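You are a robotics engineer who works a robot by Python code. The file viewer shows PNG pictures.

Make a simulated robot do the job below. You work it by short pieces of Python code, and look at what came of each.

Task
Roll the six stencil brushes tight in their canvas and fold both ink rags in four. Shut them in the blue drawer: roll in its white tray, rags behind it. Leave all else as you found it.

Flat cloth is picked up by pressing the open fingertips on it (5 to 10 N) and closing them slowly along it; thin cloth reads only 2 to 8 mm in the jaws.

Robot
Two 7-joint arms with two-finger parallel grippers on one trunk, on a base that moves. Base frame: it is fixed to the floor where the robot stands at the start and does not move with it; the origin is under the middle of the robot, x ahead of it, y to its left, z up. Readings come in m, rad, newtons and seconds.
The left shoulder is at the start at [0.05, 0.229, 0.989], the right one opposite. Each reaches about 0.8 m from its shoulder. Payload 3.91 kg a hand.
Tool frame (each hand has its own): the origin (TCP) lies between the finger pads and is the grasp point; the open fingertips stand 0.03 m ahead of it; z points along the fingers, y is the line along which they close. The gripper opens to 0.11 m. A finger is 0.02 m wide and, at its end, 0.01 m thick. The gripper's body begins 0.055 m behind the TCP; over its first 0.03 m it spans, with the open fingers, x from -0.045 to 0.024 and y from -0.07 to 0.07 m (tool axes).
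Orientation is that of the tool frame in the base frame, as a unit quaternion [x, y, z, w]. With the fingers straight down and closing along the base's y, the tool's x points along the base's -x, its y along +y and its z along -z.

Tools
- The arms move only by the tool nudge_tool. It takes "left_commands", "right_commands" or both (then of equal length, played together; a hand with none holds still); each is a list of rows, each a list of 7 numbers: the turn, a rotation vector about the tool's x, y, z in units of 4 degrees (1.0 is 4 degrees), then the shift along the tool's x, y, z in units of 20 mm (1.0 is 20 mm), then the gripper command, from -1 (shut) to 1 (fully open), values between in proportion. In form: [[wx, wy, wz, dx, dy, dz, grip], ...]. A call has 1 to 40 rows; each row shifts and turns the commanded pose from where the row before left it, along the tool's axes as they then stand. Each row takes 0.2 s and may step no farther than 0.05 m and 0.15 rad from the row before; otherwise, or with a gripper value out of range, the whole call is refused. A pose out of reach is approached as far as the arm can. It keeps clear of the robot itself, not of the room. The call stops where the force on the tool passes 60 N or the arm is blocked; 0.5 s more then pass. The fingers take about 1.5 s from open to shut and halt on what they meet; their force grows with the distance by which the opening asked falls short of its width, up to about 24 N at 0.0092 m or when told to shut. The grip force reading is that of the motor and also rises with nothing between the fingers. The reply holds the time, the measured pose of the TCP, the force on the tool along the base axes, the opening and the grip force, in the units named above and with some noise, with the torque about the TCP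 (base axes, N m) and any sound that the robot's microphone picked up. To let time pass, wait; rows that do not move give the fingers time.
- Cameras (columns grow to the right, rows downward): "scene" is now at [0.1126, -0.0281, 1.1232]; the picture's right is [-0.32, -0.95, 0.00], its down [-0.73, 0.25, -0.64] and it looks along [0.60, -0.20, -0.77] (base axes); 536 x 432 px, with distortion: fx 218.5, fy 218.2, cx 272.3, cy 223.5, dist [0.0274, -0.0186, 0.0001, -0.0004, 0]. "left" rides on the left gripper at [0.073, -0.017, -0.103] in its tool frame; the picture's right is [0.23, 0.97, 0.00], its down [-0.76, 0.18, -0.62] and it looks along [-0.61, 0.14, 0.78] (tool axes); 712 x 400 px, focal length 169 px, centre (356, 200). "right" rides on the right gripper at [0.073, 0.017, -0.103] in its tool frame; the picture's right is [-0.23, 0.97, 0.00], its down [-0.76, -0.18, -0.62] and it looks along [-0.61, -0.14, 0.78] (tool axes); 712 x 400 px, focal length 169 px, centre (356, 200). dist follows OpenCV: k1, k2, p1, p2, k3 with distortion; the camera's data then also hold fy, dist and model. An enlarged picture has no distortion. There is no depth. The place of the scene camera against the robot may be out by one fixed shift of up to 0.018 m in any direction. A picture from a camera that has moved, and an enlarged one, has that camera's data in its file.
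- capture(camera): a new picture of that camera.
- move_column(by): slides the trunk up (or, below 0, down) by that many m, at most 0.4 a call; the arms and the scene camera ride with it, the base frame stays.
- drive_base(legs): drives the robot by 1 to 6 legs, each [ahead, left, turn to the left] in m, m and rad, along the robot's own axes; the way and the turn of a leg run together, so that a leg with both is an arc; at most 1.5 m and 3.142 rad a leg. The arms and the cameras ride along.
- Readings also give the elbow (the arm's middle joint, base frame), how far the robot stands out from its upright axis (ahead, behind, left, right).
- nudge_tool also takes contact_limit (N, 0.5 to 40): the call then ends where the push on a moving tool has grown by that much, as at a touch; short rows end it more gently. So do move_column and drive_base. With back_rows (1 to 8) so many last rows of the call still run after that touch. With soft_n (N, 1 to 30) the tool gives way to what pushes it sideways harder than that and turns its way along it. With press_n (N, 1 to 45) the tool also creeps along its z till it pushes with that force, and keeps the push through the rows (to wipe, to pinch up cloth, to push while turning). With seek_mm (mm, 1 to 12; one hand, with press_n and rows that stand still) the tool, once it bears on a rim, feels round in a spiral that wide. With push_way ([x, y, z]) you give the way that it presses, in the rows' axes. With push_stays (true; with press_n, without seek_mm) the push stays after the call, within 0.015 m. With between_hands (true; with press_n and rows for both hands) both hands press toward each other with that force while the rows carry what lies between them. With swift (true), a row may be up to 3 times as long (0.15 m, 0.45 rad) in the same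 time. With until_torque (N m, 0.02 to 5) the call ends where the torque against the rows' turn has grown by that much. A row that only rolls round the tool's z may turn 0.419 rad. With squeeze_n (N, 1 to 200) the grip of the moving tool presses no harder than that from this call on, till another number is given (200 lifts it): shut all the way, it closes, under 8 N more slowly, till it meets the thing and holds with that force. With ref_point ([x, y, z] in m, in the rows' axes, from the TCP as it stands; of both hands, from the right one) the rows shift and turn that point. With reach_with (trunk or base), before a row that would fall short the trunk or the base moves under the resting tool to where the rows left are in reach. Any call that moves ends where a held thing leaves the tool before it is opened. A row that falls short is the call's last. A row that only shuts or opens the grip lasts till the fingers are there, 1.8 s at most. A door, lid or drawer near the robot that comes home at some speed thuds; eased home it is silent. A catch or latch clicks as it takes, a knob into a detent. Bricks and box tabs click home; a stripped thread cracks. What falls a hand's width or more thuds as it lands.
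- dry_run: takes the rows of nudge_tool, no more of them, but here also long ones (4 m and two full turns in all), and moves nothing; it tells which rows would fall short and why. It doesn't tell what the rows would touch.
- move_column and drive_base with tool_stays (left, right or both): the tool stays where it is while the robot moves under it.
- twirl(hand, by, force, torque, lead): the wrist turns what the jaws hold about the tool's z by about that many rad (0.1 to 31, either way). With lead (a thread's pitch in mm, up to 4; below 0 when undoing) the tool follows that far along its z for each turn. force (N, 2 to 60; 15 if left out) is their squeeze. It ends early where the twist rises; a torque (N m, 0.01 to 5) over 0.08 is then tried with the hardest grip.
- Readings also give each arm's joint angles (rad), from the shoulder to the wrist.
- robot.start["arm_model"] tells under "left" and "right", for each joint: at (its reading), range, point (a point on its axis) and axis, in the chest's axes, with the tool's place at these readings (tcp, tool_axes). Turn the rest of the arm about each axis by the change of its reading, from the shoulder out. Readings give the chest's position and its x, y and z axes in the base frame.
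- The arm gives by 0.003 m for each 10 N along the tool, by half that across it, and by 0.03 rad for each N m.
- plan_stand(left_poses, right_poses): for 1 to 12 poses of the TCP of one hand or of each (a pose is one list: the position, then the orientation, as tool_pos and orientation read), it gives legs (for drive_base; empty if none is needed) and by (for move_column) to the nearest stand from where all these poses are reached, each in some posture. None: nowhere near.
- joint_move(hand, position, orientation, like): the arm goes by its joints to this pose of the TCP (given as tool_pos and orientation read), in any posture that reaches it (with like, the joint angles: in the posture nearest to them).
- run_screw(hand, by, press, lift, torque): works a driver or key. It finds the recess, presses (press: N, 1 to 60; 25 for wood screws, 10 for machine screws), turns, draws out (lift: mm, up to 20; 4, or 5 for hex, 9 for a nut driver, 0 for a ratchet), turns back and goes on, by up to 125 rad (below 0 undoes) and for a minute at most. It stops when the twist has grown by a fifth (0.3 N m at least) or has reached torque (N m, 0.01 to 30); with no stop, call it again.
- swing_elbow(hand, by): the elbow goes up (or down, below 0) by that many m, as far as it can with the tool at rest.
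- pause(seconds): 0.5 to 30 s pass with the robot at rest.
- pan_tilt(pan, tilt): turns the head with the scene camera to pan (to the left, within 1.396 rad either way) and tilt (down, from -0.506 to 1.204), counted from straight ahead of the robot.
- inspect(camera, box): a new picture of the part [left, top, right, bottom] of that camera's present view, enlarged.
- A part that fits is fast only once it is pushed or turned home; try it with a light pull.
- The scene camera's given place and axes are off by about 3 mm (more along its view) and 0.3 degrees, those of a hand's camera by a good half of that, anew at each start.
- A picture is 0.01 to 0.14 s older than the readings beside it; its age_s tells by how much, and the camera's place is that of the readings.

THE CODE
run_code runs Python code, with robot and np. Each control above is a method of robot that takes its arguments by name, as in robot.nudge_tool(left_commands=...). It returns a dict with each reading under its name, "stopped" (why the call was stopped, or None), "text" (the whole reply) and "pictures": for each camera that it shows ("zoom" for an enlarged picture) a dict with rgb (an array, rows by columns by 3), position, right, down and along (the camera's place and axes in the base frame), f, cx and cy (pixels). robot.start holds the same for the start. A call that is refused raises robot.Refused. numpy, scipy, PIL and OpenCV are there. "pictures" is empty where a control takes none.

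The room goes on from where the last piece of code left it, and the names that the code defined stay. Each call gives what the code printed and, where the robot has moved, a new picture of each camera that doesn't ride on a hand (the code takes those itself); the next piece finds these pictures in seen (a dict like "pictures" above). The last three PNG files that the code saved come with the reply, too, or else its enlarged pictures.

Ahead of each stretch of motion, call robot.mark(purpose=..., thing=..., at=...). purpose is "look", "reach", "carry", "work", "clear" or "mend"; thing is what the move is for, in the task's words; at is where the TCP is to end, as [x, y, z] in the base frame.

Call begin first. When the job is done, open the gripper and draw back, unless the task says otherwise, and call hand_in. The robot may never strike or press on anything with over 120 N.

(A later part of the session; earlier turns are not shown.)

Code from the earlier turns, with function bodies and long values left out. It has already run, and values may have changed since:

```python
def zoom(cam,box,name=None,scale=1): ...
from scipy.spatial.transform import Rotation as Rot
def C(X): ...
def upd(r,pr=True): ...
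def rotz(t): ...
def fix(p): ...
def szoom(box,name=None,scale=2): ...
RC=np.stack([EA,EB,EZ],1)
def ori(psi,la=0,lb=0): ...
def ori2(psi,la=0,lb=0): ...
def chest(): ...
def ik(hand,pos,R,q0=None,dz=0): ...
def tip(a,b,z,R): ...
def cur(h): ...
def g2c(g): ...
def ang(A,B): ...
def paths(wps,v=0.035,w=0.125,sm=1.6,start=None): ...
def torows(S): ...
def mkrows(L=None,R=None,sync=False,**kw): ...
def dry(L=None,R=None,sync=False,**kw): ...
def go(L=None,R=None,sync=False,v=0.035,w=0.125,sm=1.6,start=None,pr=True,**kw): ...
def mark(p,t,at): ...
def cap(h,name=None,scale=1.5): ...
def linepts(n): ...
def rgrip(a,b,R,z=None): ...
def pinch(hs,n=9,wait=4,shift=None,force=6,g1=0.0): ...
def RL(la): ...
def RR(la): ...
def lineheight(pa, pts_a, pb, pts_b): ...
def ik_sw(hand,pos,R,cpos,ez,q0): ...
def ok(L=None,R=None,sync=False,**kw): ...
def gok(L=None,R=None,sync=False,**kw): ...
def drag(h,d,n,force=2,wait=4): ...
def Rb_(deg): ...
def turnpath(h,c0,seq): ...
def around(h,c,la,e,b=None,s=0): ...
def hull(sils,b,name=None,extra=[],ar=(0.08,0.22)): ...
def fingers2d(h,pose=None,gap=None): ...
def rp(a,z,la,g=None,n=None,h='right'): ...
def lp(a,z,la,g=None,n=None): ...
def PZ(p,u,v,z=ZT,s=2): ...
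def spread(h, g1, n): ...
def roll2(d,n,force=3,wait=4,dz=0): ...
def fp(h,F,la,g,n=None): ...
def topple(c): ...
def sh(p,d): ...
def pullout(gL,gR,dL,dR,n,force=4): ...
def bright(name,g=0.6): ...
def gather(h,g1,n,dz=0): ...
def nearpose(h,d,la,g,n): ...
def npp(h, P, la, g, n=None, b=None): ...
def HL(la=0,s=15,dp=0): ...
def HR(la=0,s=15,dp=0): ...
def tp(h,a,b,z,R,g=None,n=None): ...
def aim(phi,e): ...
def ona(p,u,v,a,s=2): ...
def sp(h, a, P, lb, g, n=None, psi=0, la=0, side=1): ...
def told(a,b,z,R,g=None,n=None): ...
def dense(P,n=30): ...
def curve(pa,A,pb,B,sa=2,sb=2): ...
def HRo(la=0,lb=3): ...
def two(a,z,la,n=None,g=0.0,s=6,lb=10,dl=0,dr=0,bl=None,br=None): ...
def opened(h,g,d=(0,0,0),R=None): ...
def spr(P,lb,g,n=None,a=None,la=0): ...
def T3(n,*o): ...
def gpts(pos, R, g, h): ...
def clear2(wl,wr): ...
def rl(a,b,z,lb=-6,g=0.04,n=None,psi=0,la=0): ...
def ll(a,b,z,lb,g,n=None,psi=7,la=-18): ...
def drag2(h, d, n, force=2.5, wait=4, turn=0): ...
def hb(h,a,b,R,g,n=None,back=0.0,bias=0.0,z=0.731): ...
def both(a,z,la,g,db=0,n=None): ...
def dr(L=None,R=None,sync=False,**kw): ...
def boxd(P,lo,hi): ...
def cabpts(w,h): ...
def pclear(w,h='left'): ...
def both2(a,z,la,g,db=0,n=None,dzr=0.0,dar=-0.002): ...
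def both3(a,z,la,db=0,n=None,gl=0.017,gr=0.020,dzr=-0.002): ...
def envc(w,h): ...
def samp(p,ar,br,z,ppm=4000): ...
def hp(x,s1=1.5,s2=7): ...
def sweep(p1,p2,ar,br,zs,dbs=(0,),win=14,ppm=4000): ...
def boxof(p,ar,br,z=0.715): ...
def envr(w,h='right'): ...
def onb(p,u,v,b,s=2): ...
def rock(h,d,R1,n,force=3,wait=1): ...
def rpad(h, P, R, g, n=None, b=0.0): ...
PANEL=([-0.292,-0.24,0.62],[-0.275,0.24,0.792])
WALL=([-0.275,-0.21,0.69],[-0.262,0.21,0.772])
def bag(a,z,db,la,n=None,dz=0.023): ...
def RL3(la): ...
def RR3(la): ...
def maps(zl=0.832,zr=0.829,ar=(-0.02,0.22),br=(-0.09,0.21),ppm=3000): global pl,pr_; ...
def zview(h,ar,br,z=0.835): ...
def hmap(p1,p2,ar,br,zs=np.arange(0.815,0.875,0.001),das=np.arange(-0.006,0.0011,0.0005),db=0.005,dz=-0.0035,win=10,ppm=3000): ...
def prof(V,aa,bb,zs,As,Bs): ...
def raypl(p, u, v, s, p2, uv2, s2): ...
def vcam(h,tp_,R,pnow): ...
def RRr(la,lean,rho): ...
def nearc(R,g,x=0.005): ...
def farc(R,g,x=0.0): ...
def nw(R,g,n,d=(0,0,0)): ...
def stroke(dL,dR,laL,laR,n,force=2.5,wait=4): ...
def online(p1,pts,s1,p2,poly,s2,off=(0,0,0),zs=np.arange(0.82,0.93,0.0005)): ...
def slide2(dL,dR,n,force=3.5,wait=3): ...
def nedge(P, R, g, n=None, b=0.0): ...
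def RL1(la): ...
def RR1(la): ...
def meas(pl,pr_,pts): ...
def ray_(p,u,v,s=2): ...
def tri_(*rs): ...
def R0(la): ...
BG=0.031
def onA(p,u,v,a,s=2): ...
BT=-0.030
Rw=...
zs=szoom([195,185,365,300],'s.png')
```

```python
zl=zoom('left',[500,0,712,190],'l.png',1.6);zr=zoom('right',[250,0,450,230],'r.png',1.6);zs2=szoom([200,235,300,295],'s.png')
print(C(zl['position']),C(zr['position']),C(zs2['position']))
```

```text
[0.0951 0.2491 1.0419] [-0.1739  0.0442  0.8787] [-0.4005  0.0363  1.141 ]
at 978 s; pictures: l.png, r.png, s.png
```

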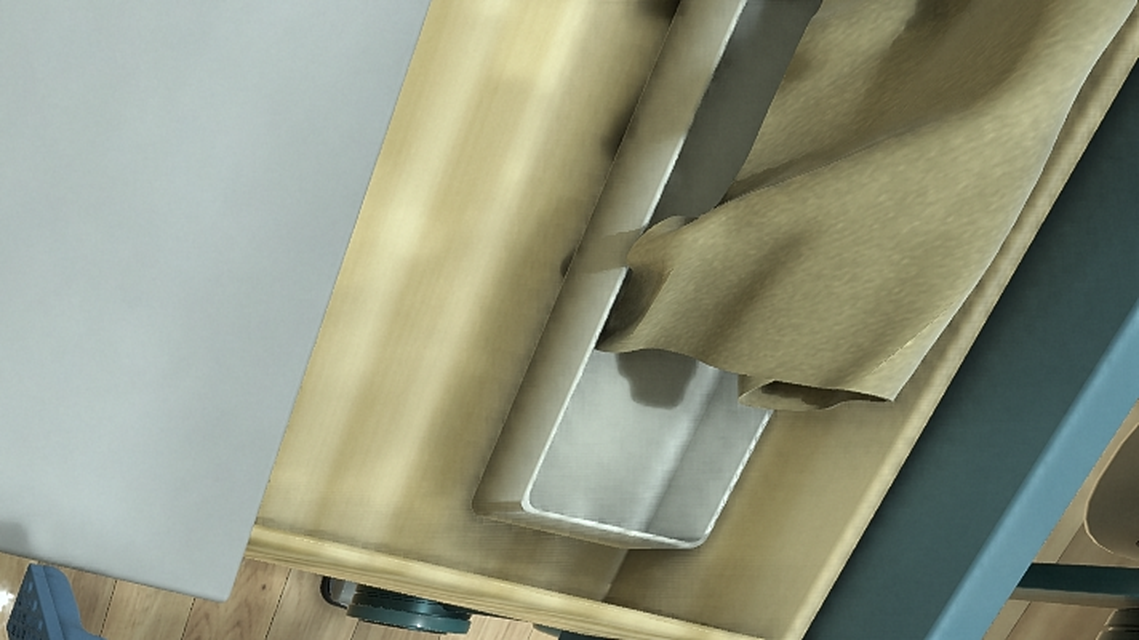

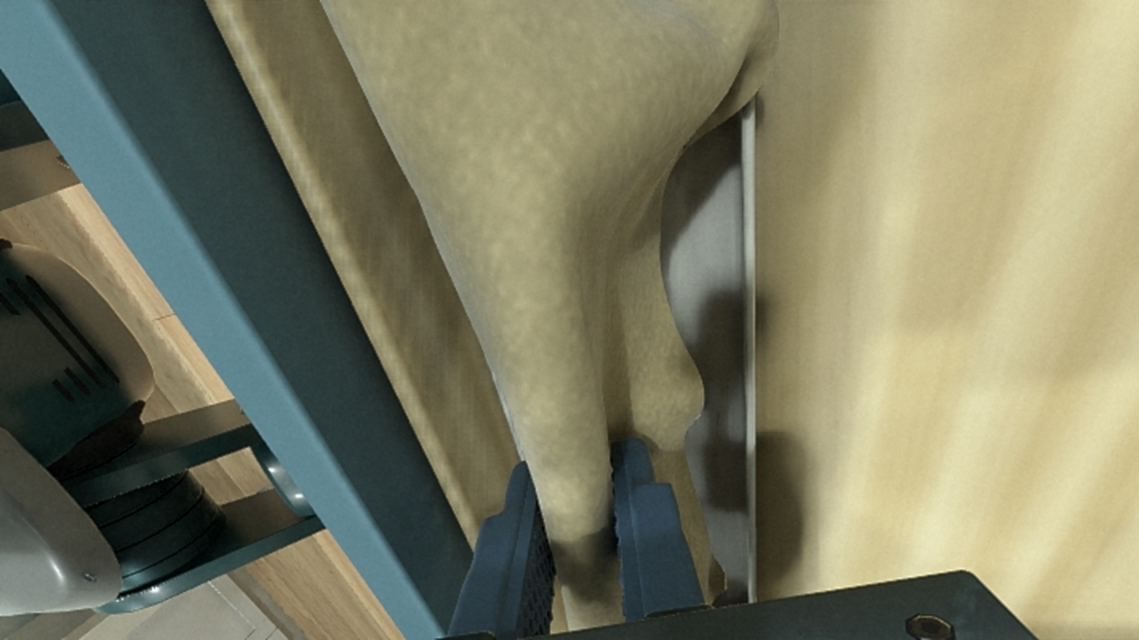

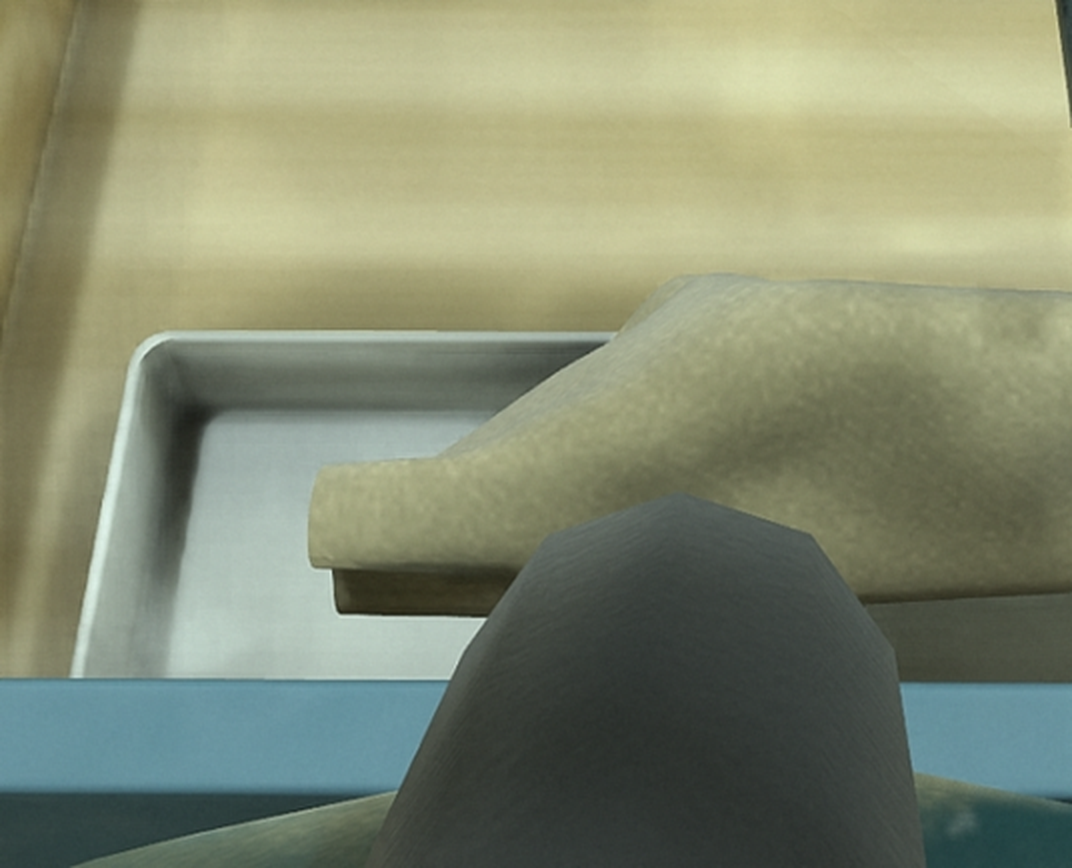

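```python
def onB(p,u,v,b,s=2):
    o,d=ray_(p,u,v,s);t=(b-o[1])/d[1];return (o+t*d).round(4)
for nm,uv in [('corner',(597,348)),('bulge',(630,255)),('bulge2',(680,217)),('hem',(740,180)),('hem2',(815,10)),('end rear',(742,395)),('end top',(893,400)),('rim',(525,505)),('rim2',(690,130))]:
    print(nm,[PZ(zl,*uv,z,1.6).round(3).tolist() for z in (0.713,0.725,0.74,0.76)])
for nm,uv in [('bulge',(777,30)),('b2',(755,92)),('b3',(685,150)),('hem',(660,250)),('hem2',(703,400)),('hem3',(712,570)),('rim',(750,400)),('front',(420,200))]:
    print('r',nm,[PZ(zr,*uv,z,1.6).round(3).tolist() for z in (0.709,0.72,0.735,0.75)])
for nm,uv in [('end top',(318,468)),('end mid',(312,565)),('end bot',(338,612)),('peak',(690,277))]:
    print('s',nm,[PZ(zs2,*uv,z).round(3).tolist() for z in (0.72,0.74,0.76,0.78)])
print(tri_(ray_(zl,893,400,1.6),ray_(zs2,312,500)))
```

```text
corner [[-0.177, 0.09, 0.713], [-0.167, 0.096, 0.725], [-0.155, 0.103, 0.74], [-0.138, 0.113, 0.76]]
bulge [[-0.174, 0.049, 0.713], [-0.164, 0.057, 0.725], [-0.152, 0.066, 0.74], [-0.136, 0.078, 0.76]]
bulge2 [[-0.189, 0.031, 0.713], [-0.178, 0.039, 0.725], [-0.165, 0.049, 0.74], [-0.148, 0.062, 0.76]]
hem [[-0.207, 0.012, 0.713], [-0.196, 0.021, 0.725], [-0.182, 0.032, 0.74], [-0.164, 0.046, 0.76]]
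hem2 [[-0.206, -0.052, 0.713], [-0.195, -0.041, 0.725], [-0.181, -0.027, 0.74], [-0.163, -0.009, 0.76]]
end rear [[-0.251, 0.097, 0.713], [-0.239, 0.103, 0.725], [-0.223, 0.109, 0.74], [-0.202, 0.119, 0.76]]
end top [[-0.318, 0.086, 0.713], [-0.303, 0.092, 0.725], [-0.284, 0.099, 0.74], [-0.259, 0.109, 0.76]]
rim [[-0.175, 0.166, 0.713], [-0.165, 0.169, 0.725], [-0.153, 0.173, 0.74], [-0.136, 0.178, 0.76]]
rim2 [[-0.177, -0.002, 0.713], [-0.167, 0.007, 0.725], [-0.154, 0.018, 0.74], [-0.138, 0.034, 0.76]]
r bulge [[-0.165, 0.061, 0.709], [-0.166, 0.06, 0.72], [-0.166, 0.058, 0.735], [-0.167, 0.057, 0.75]]
r b2 [[-0.17, 0.051, 0.709], [-0.17, 0.051, 0.72], [-0.171, 0.05, 0.735], [-0.171, 0.05, 0.75]]
r b3 [[-0.188, 0.044, 0.709], [-0.187, 0.044, 0.72], [-0.186, 0.044, 0.735], [-0.185, 0.044, 0.75]]
r hem [[-0.198, 0.023, 0.709], [-0.196, 0.024, 0.72], [-0.194, 0.026, 0.735], [-0.192, 0.028, 0.75]]
r hem2 [[-0.189, -0.026, 0.709], [-0.188, -0.021, 0.72], [-0.186, -0.015, 0.735], [-0.185, -0.009, 0.75]]
r hem3 [[-0.191, -0.108, 0.709], [-0.19, -0.098, 0.72], [-0.188, -0.085, 0.735], [-0.187, -0.071, 0.75]]
r rim [[-0.173, -0.028, 0.709], [-0.173, -0.023, 0.72], [-0.173, -0.017, 0.735], [-0.173, -0.01, 0.75]]
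r front [[-0.271, 0.052, 0.709], [-0.264, 0.051, 0.72], [-0.256, 0.051, 0.735], [-0.247, 0.05, 0.75]]
s end top [[-0.203, 0.125, 0.72], [-0.212, 0.121, 0.74], [-0.221, 0.117, 0.76], [-0.231, 0.113, 0.78]]
s end mid [[-0.223, 0.124, 0.72], [-0.231, 0.12, 0.74], [-0.239, 0.116, 0.76], [-0.248, 0.112, 0.78]]
s end bot [[-0.232, 0.118, 0.72], [-0.24, 0.114, 0.74], [-0.248, 0.11, 0.76], [-0.256, 0.107, 0.78]]
s peak [[-0.16, 0.054, 0.72], [-0.172, 0.053, 0.74], [-0.183, 0.052, 0.76], [-0.194, 0.052, 0.78]]
(array([-0.2362,  0.1158,  0.7773]), [0.0024, 0.0024])
at 978 s; pictures: none, as the robot has not moved
```

```python
Rw=[told(-0.231,BT,0.7545,R0(20),0.015,3),told(-0.235,BT,0.751,R0(30),0.015,4),told(-0.237,BT,0.743,R0(41),0.015,4)]
for w in Rw+[told(-0.215,BT,0.704,R0(41),0.02)]: print(envr((w[0],w[1],0.02)))
print(WALL,PANEL)
r=gok(R=Rw,sm=1.2)
zl=zoom('left',[500,0,712,190],'l.png',1.6);zr=zoom('right',[230,0,450,230],'r.png',1.6);zs=szoom([200,215,380,305],'s.png')
```

```text
[0.021, 0.008, 0.139, 0.159, 0.191, 0.124]
[0.018, 0.005, 0.135, 0.151, 0.188, 0.102]
[0.019, 0.006, 0.13, 0.141, 0.185, 0.077]
[0.041, 0.028, 0.129, 0.137, 0.184, 0.034]
([-0.275, -0.21, 0.69], [-0.262, 0.21, 0.772]) ([-0.292, -0.24, 0.62], [-0.275, 0.24, 0.792])
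rows 13 t=980.5 stop None
  r tip [-0.2376 -0.0305  0.7427] err [-0.6 -0.5 -0.3] 0.1deg F [-1.3 -0.6  0. ] gap 0.0191 gf 6.2 q [ 1.34  0.47 -1.62  1.75 -1.12  1.66 -0.27]
   ["right joints allow a turn about the tool's z of: [3.84, -2.793]"]
at 981 s; pictures: scene, l.png, r.png, s.png
```

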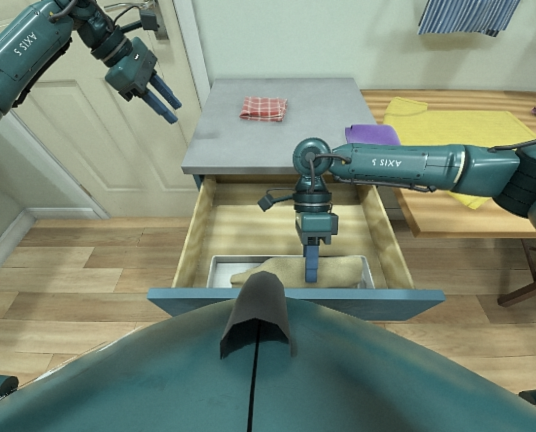

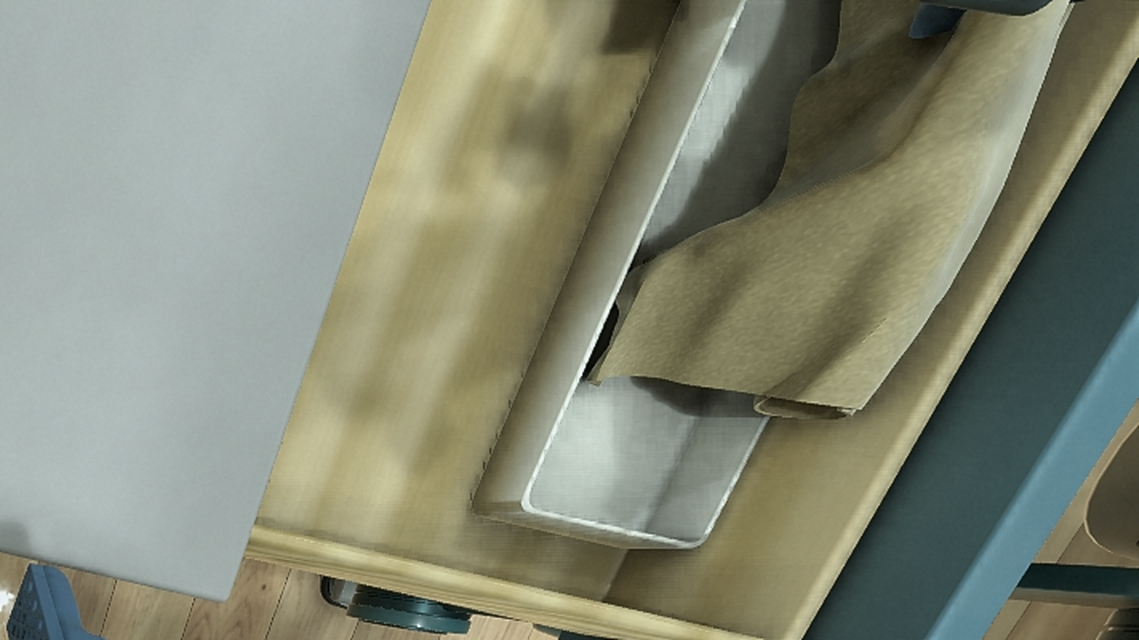

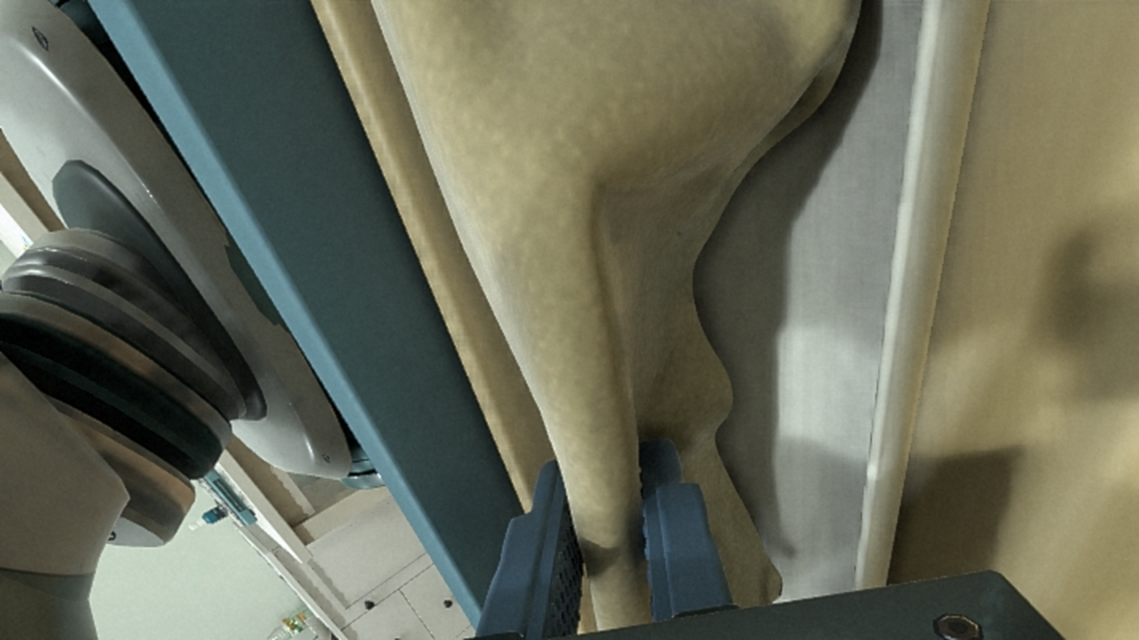

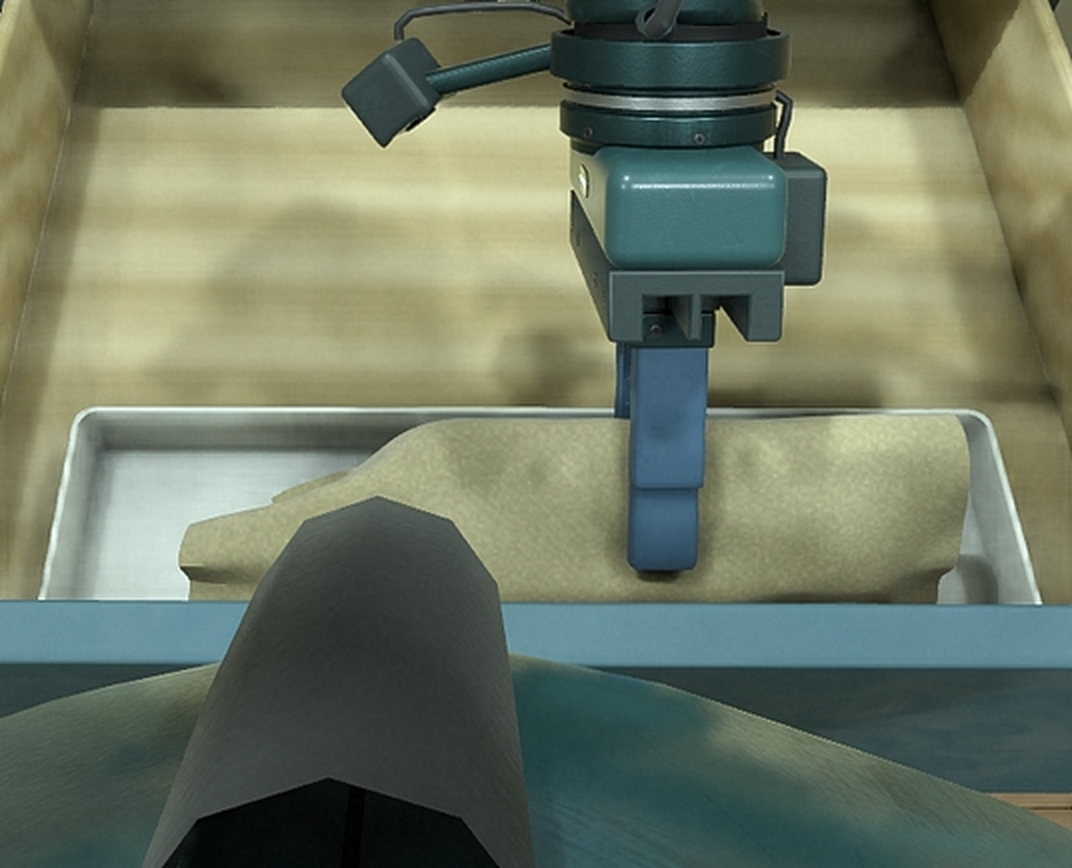

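```python
p,Rm=cur('right');T=C(p+0.03*Rm[:,2]);y=RC.T@Rm[:,1];y*=np.sign(y[0]);print('rear pad edge',T+y*0.0095)
for nm,uv in [('bulge',(850,40)),('b2',(790,130)),('hem',(693,280)),('hem2',(732,400)),('hem2b',(716,445)),('hem3',(780,580)),('rim',(885,350))]:
    print('r',nm,[PZ(zr,*uv,z,1.6).round(3).tolist() for z in (0.69,0.70,0.71,0.72)])
for nm,uv in [('corner',(590,382)),('bulge',(618,300)),('hem',(755,208)),('hem',(788,150)),('hem2',(800,88)),('hem2b',(835,55))]:
    print('l',nm,[PZ(zl,*uv,z,1.6).round(3).tolist() for z in (0.695,0.705,0.715,0.725)])
for uv in [(182,555),(965,450),(940,590)]:
    print('s',[PZ(zs,*uv,z).round(3).tolist() for z in (0.73,0.75,0.77)])
```

```text
rear pad edge [-0.2304 -0.0305  0.7364]
r bulge [[-0.191, 0.054, 0.69], [-0.187, 0.054, 0.7], [-0.183, 0.053, 0.71], [-0.18, 0.052, 0.72]]
r b2 [[-0.204, 0.043, 0.69], [-0.199, 0.043, 0.7], [-0.195, 0.043, 0.71], [-0.19, 0.043, 0.72]]
r hem [[-0.236, 0.014, 0.69], [-0.229, 0.016, 0.7], [-0.222, 0.018, 0.71], [-0.215, 0.02, 0.72]]
r hem2 [[-0.225, -0.025, 0.69], [-0.219, -0.02, 0.7], [-0.213, -0.015, 0.71], [-0.207, -0.011, 0.72]]
r hem2b [[-0.234, -0.044, 0.69], [-0.227, -0.038, 0.7], [-0.22, -0.032, 0.71], [-0.214, -0.026, 0.72]]
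r hem3 [[-0.209, -0.105, 0.69], [-0.204, -0.095, 0.7], [-0.199, -0.084, 0.71], [-0.194, -0.074, 0.72]]
r rim [[-0.178, -0.008, 0.69], [-0.175, -0.004, 0.7], [-0.172, -0.001, 0.71], [-0.169, 0.003, 0.72]]
l corner [[-0.196, 0.097, 0.695], [-0.187, 0.101, 0.705], [-0.179, 0.106, 0.715], [-0.17, 0.11, 0.725]]
l bulge [[-0.192, 0.058, 0.695], [-0.184, 0.064, 0.705], [-0.176, 0.069, 0.715], [-0.167, 0.075, 0.725]]
l hem [[-0.236, 0.009, 0.695], [-0.226, 0.016, 0.705], [-0.217, 0.023, 0.715], [-0.207, 0.03, 0.725]]
l hem [[-0.238, -0.016, 0.695], [-0.229, -0.008, 0.705], [-0.219, -0.0, 0.715], [-0.21, 0.007, 0.725]]
l hem2 [[-0.231, -0.04, 0.695], [-0.222, -0.031, 0.705], [-0.212, -0.023, 0.715], [-0.203, -0.015, 0.725]]
l hem2b [[-0.24, -0.054, 0.695], [-0.23, -0.045, 0.705], [-0.22, -0.037, 0.715], [-0.211, -0.028, 0.725]]
s [[-0.233, 0.119, 0.73], [-0.241, 0.115, 0.75], [-0.249, 0.111, 0.77]]
s [[-0.194, -0.148, 0.73], [-0.204, -0.139, 0.75], [-0.215, -0.13, 0.77]]
s [[-0.244, -0.128, 0.73], [-0.252, -0.12, 0.75], [-0.26, -0.112, 0.77]]
at 981 s; pictures: none, as the robot has not moved
```

```python
def RY(la,yaw): return Rot.from_euler('z',yaw,degrees=True).as_matrix()@R0(la)
Rw=[told(-0.2355,-0.028,0.730,RY(41,2),0.015,3),told(-0.232,-0.027,0.720,RY(40,3),0.015,3),told(-0.222,-0.026,0.713,RY(35,3),0.015,3),told(-0.213,-0.025,0.7085,RY(27,3),0.015,4)]
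for w in Rw: print(envr((w[0],w[1],0.02)))
r=gok(R=Rw,sm=1.0)
zl=zoom('left',[500,0,712,190],'l.png',1.6);zr=zoom('right',[230,0,450,230],'r.png',1.6);zs=szoom([200,215,380,305],'s.png')
```

```text
[0.02, 0.007, 0.133, 0.133, 0.189, 0.066]
[0.023, 0.01, 0.135, 0.129, 0.191, 0.06]
[0.032, 0.019, 0.136, 0.129, 0.191, 0.068]
[0.039, 0.026, 0.136, 0.13, 0.192, 0.083]
rows 14 t=983.8 stop None
  r tip [-0.2124 -0.0245  0.709 ] err [0.6 0.5 0.5] 0.1deg F [-1.9 -0.7  2.6] gap 0.0193 gf 7.0 q [ 1.35  0.46 -1.66  1.81 -1.35  1.56 -0.27]
   ["right joints allow a turn about the tool's z of: [3.84, -2.618]"]
at 984 s; pictures: scene, l.png, r.png, s.png
```

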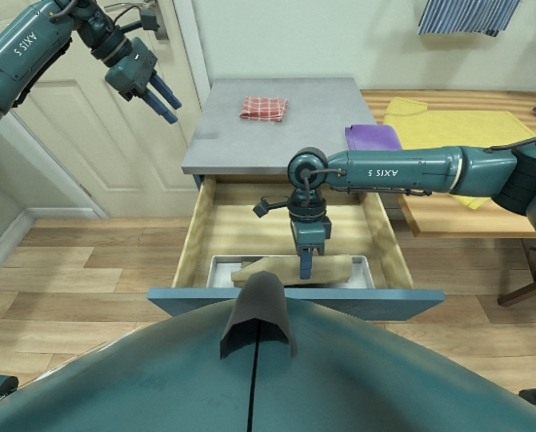

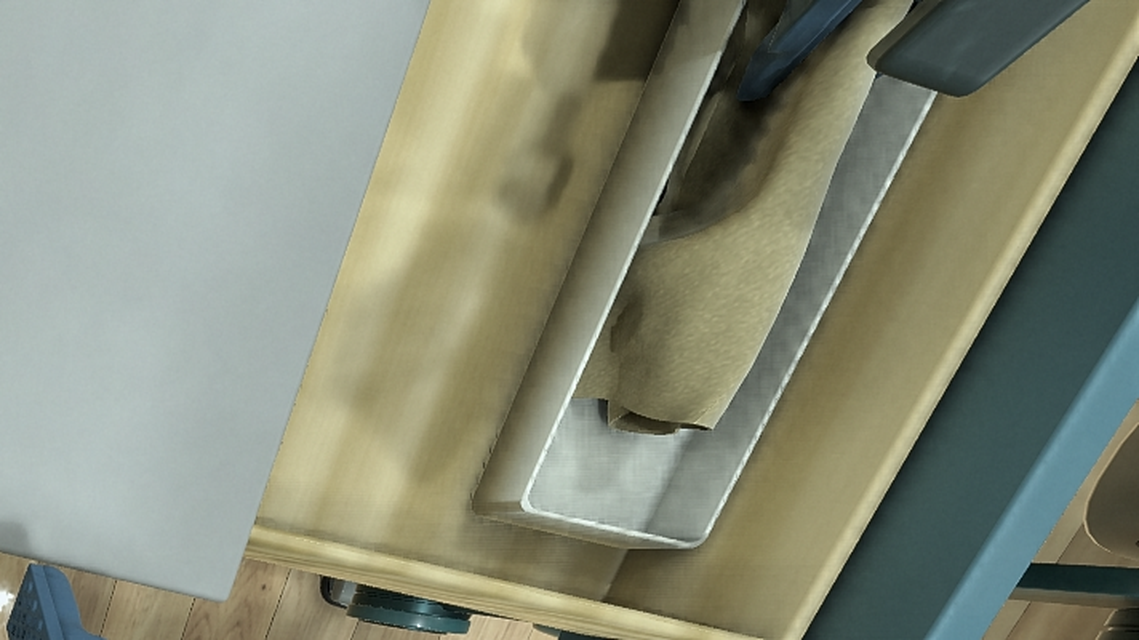

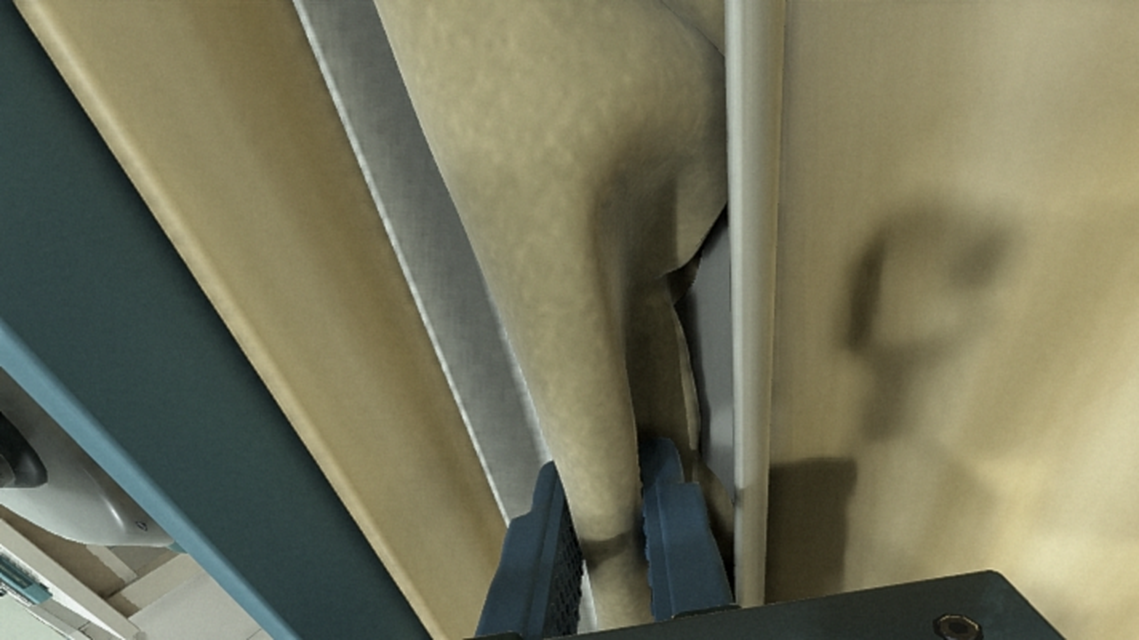

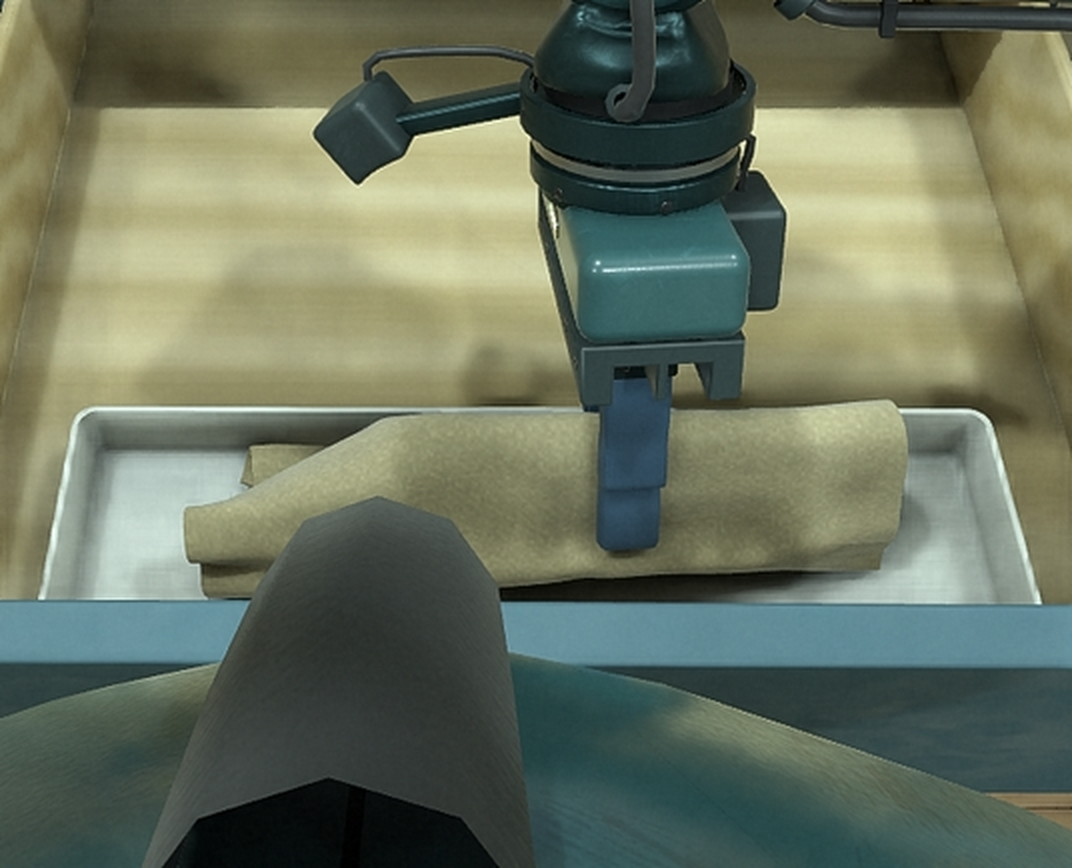

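```python
zr=zoom('right',[330,70,430,210],'r.png',1.8);bright('r.png',0.55)
zl=zoom('left',[590,0,680,135],'l.png',1.8);bright('l.png',0.6)
```

```text
at 984 s; pictures: r.png, l.png
```

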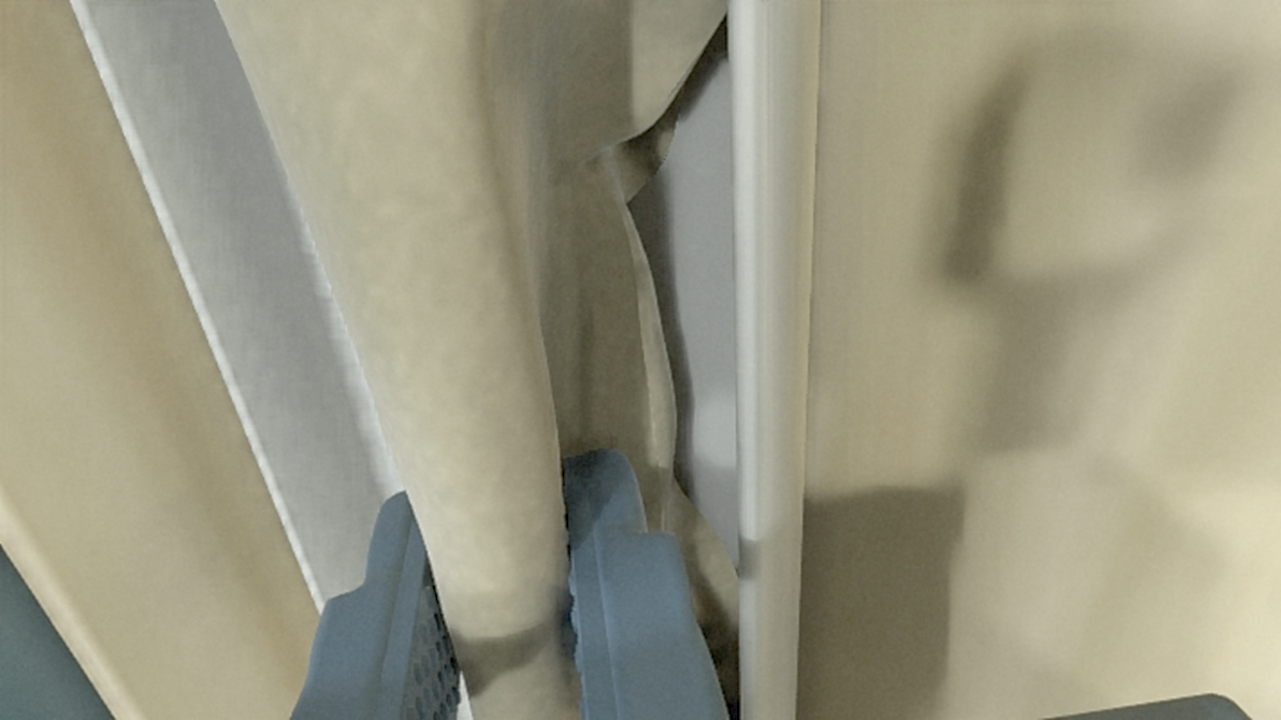

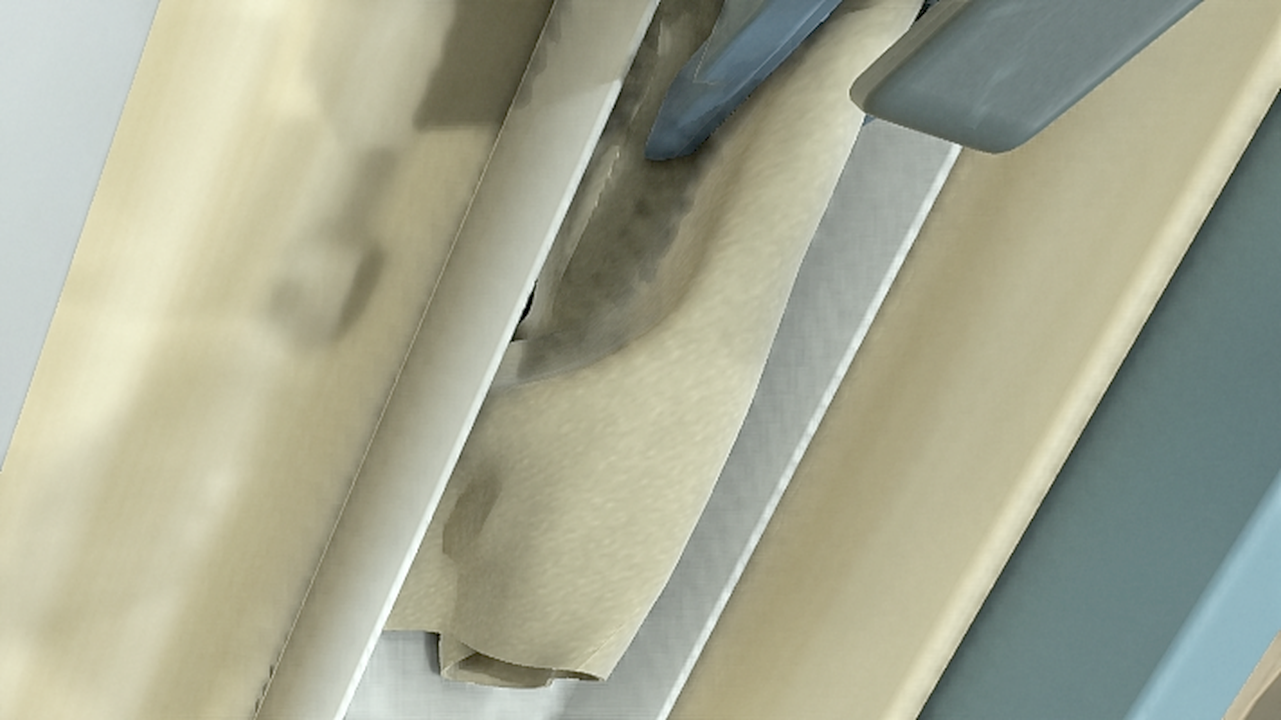

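```python
def RYL(la,yaw,lb): return Rot.from_euler('z',yaw,degrees=True).as_matrix()@ori2(90,la,lb)
mark('work','canvas: tuck the hem under the roll at the tray rim',tip(-0.19,-0.025,0.74,R0(40)))
Rw=[told(-0.220,-0.025,0.722,RYL(33,3,-1),0.015,3),told(-0.229,-0.025,0.741,RYL(41,3,-3),0.015,3),told(-0.215,-0.025,0.7425,RYL(42,2,-3),0.015,3),told(-0.196,-0.025,0.741,RYL(42,1,-3),0.015,4)]
for w in Rw+[told(-0.176,-0.025,0.729,RYL(38,0,-2),0.02)]: print(envr((w[0],w[1],0.02)))
r=gok(R=Rw,sm=1.0)
zl=zoom('left',[500,0,712,190],'l.png',1.6);bright('l.png',0.7);zr=zoom('right',[250,0,470,230],'r.png',1.6);bright('r.png',0.7);zs=szoom([200,215,380,305],'s.png')
```

```text
[0.034, 0.021, 0.136, 0.133, 0.191, 0.079]
[0.027, 0.014, 0.134, 0.138, 0.188, 0.067]
[0.041, 0.028, 0.133, 0.139, 0.187, 0.055]
[0.06, 0.047, 0.132, 0.141, 0.186, 0.04]
[0.079, 0.066, 0.131, 0.139, 0.186, 0.028]
rows 14 t=987.0 stop None
  r tip [-0.1961 -0.0253  0.7409] err [ 0.1 -0.3 -0.2] 0.4deg F [-1.2 -0.4  0.1] gap 0.0191 gf 6.4 q [ 1.34  0.42 -1.61  1.56 -1.09  1.7  -0.4 ]
   ["right joints allow a turn about the tool's z of: [3.84, -2.618]"]
at 987 s; pictures: scene, l.png, r.png, s.png
```

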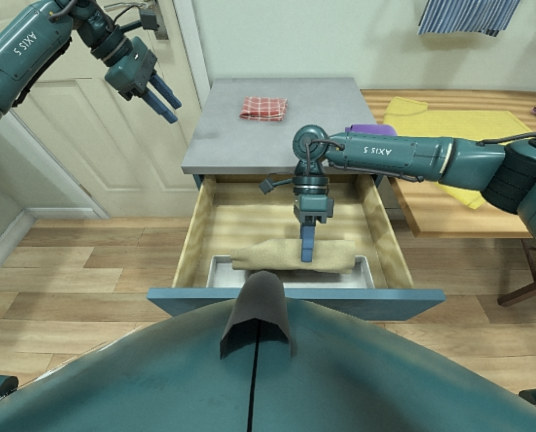

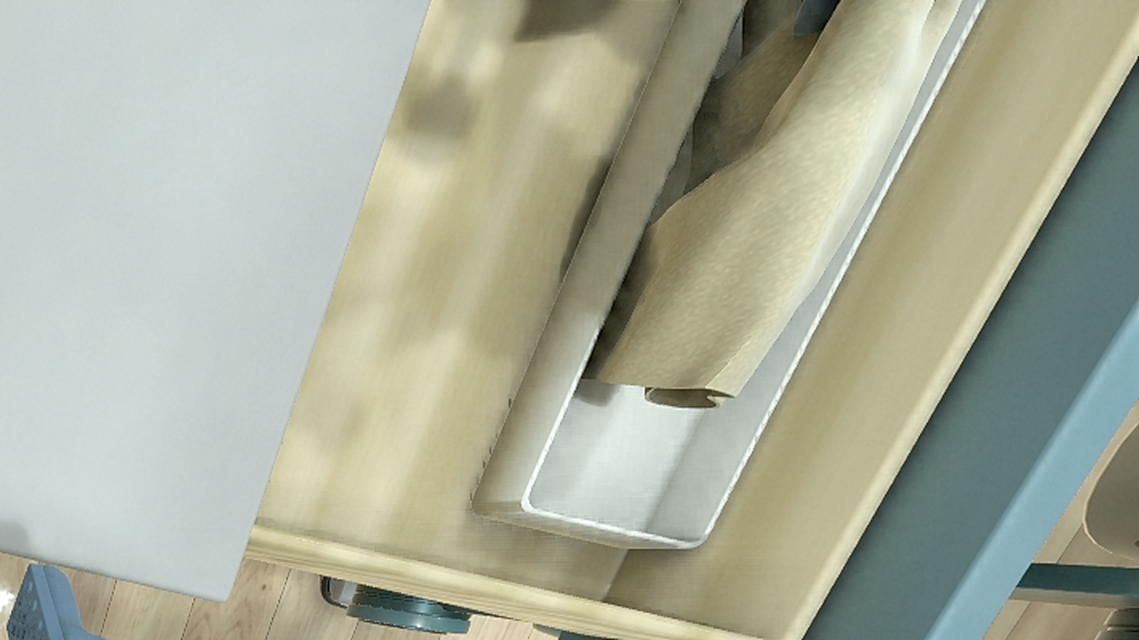

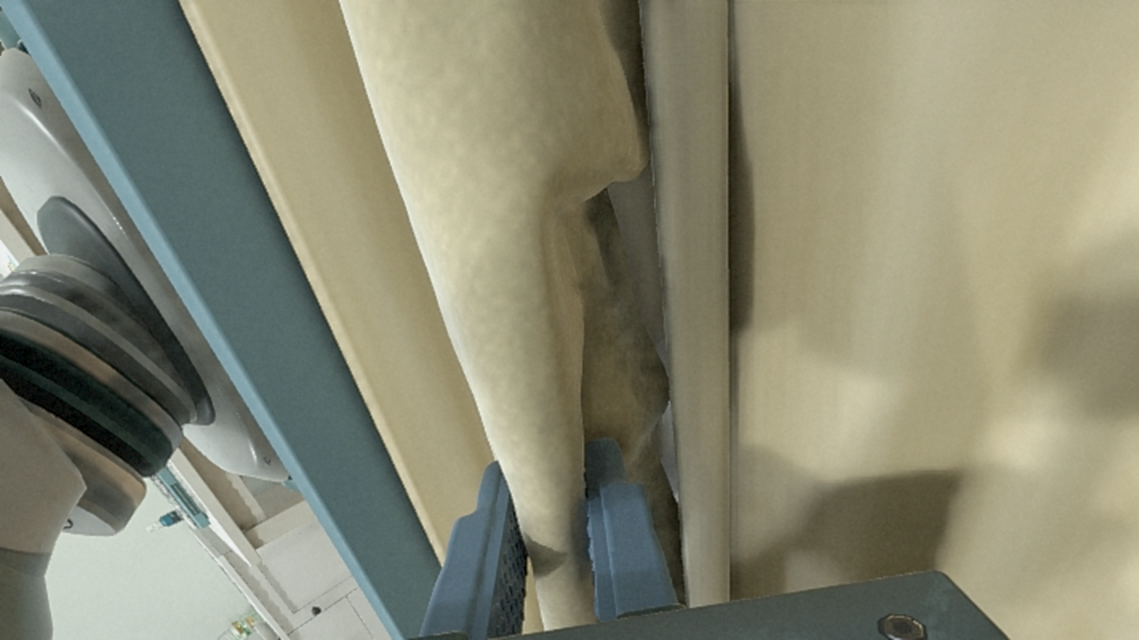

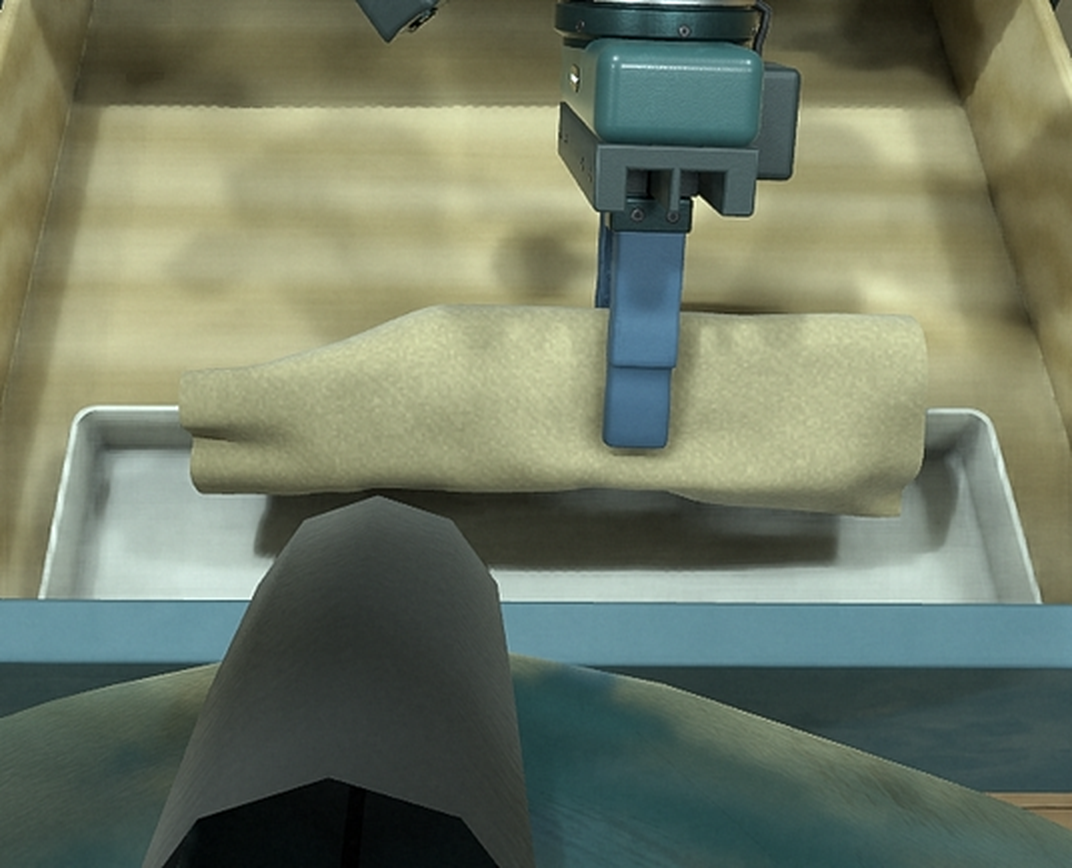

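```python
Rw=[told(-0.184,-0.025,0.735,RYL(40,0,-2),0.015,3),told(-0.176,-0.025,0.729,RYL(36,0,-1),0.015,3),told(-0.177,-0.025,0.7235,RYL(26,0,0),0.015,3)]
r=gok(R=Rw,sm=1.0)
zl=zoom('left',[500,0,712,190],'l.png',1.6);bright('l.png',0.7);zr=zoom('right',[250,0,470,230],'r.png',1.6);bright('r.png',0.7);zs=szoom([215,225,365,300],'s.png');bright('s.png',0.7)
```

```text
rows 10 t=989.6 stop None
  r tip [-0.1768 -0.0243  0.7238] err [-0.   0.8  0.4] 0.4deg F [-1.1 -0.5  0. ] gap 0.0189 gf 5.9 q [ 1.4   0.44 -1.65  1.71 -1.32  1.58 -0.31]
   ["right joints allow a turn about the tool's z of: [3.84, -2.618]"]
at 990 s; pictures: scene, l.png, r.png, s.png
```

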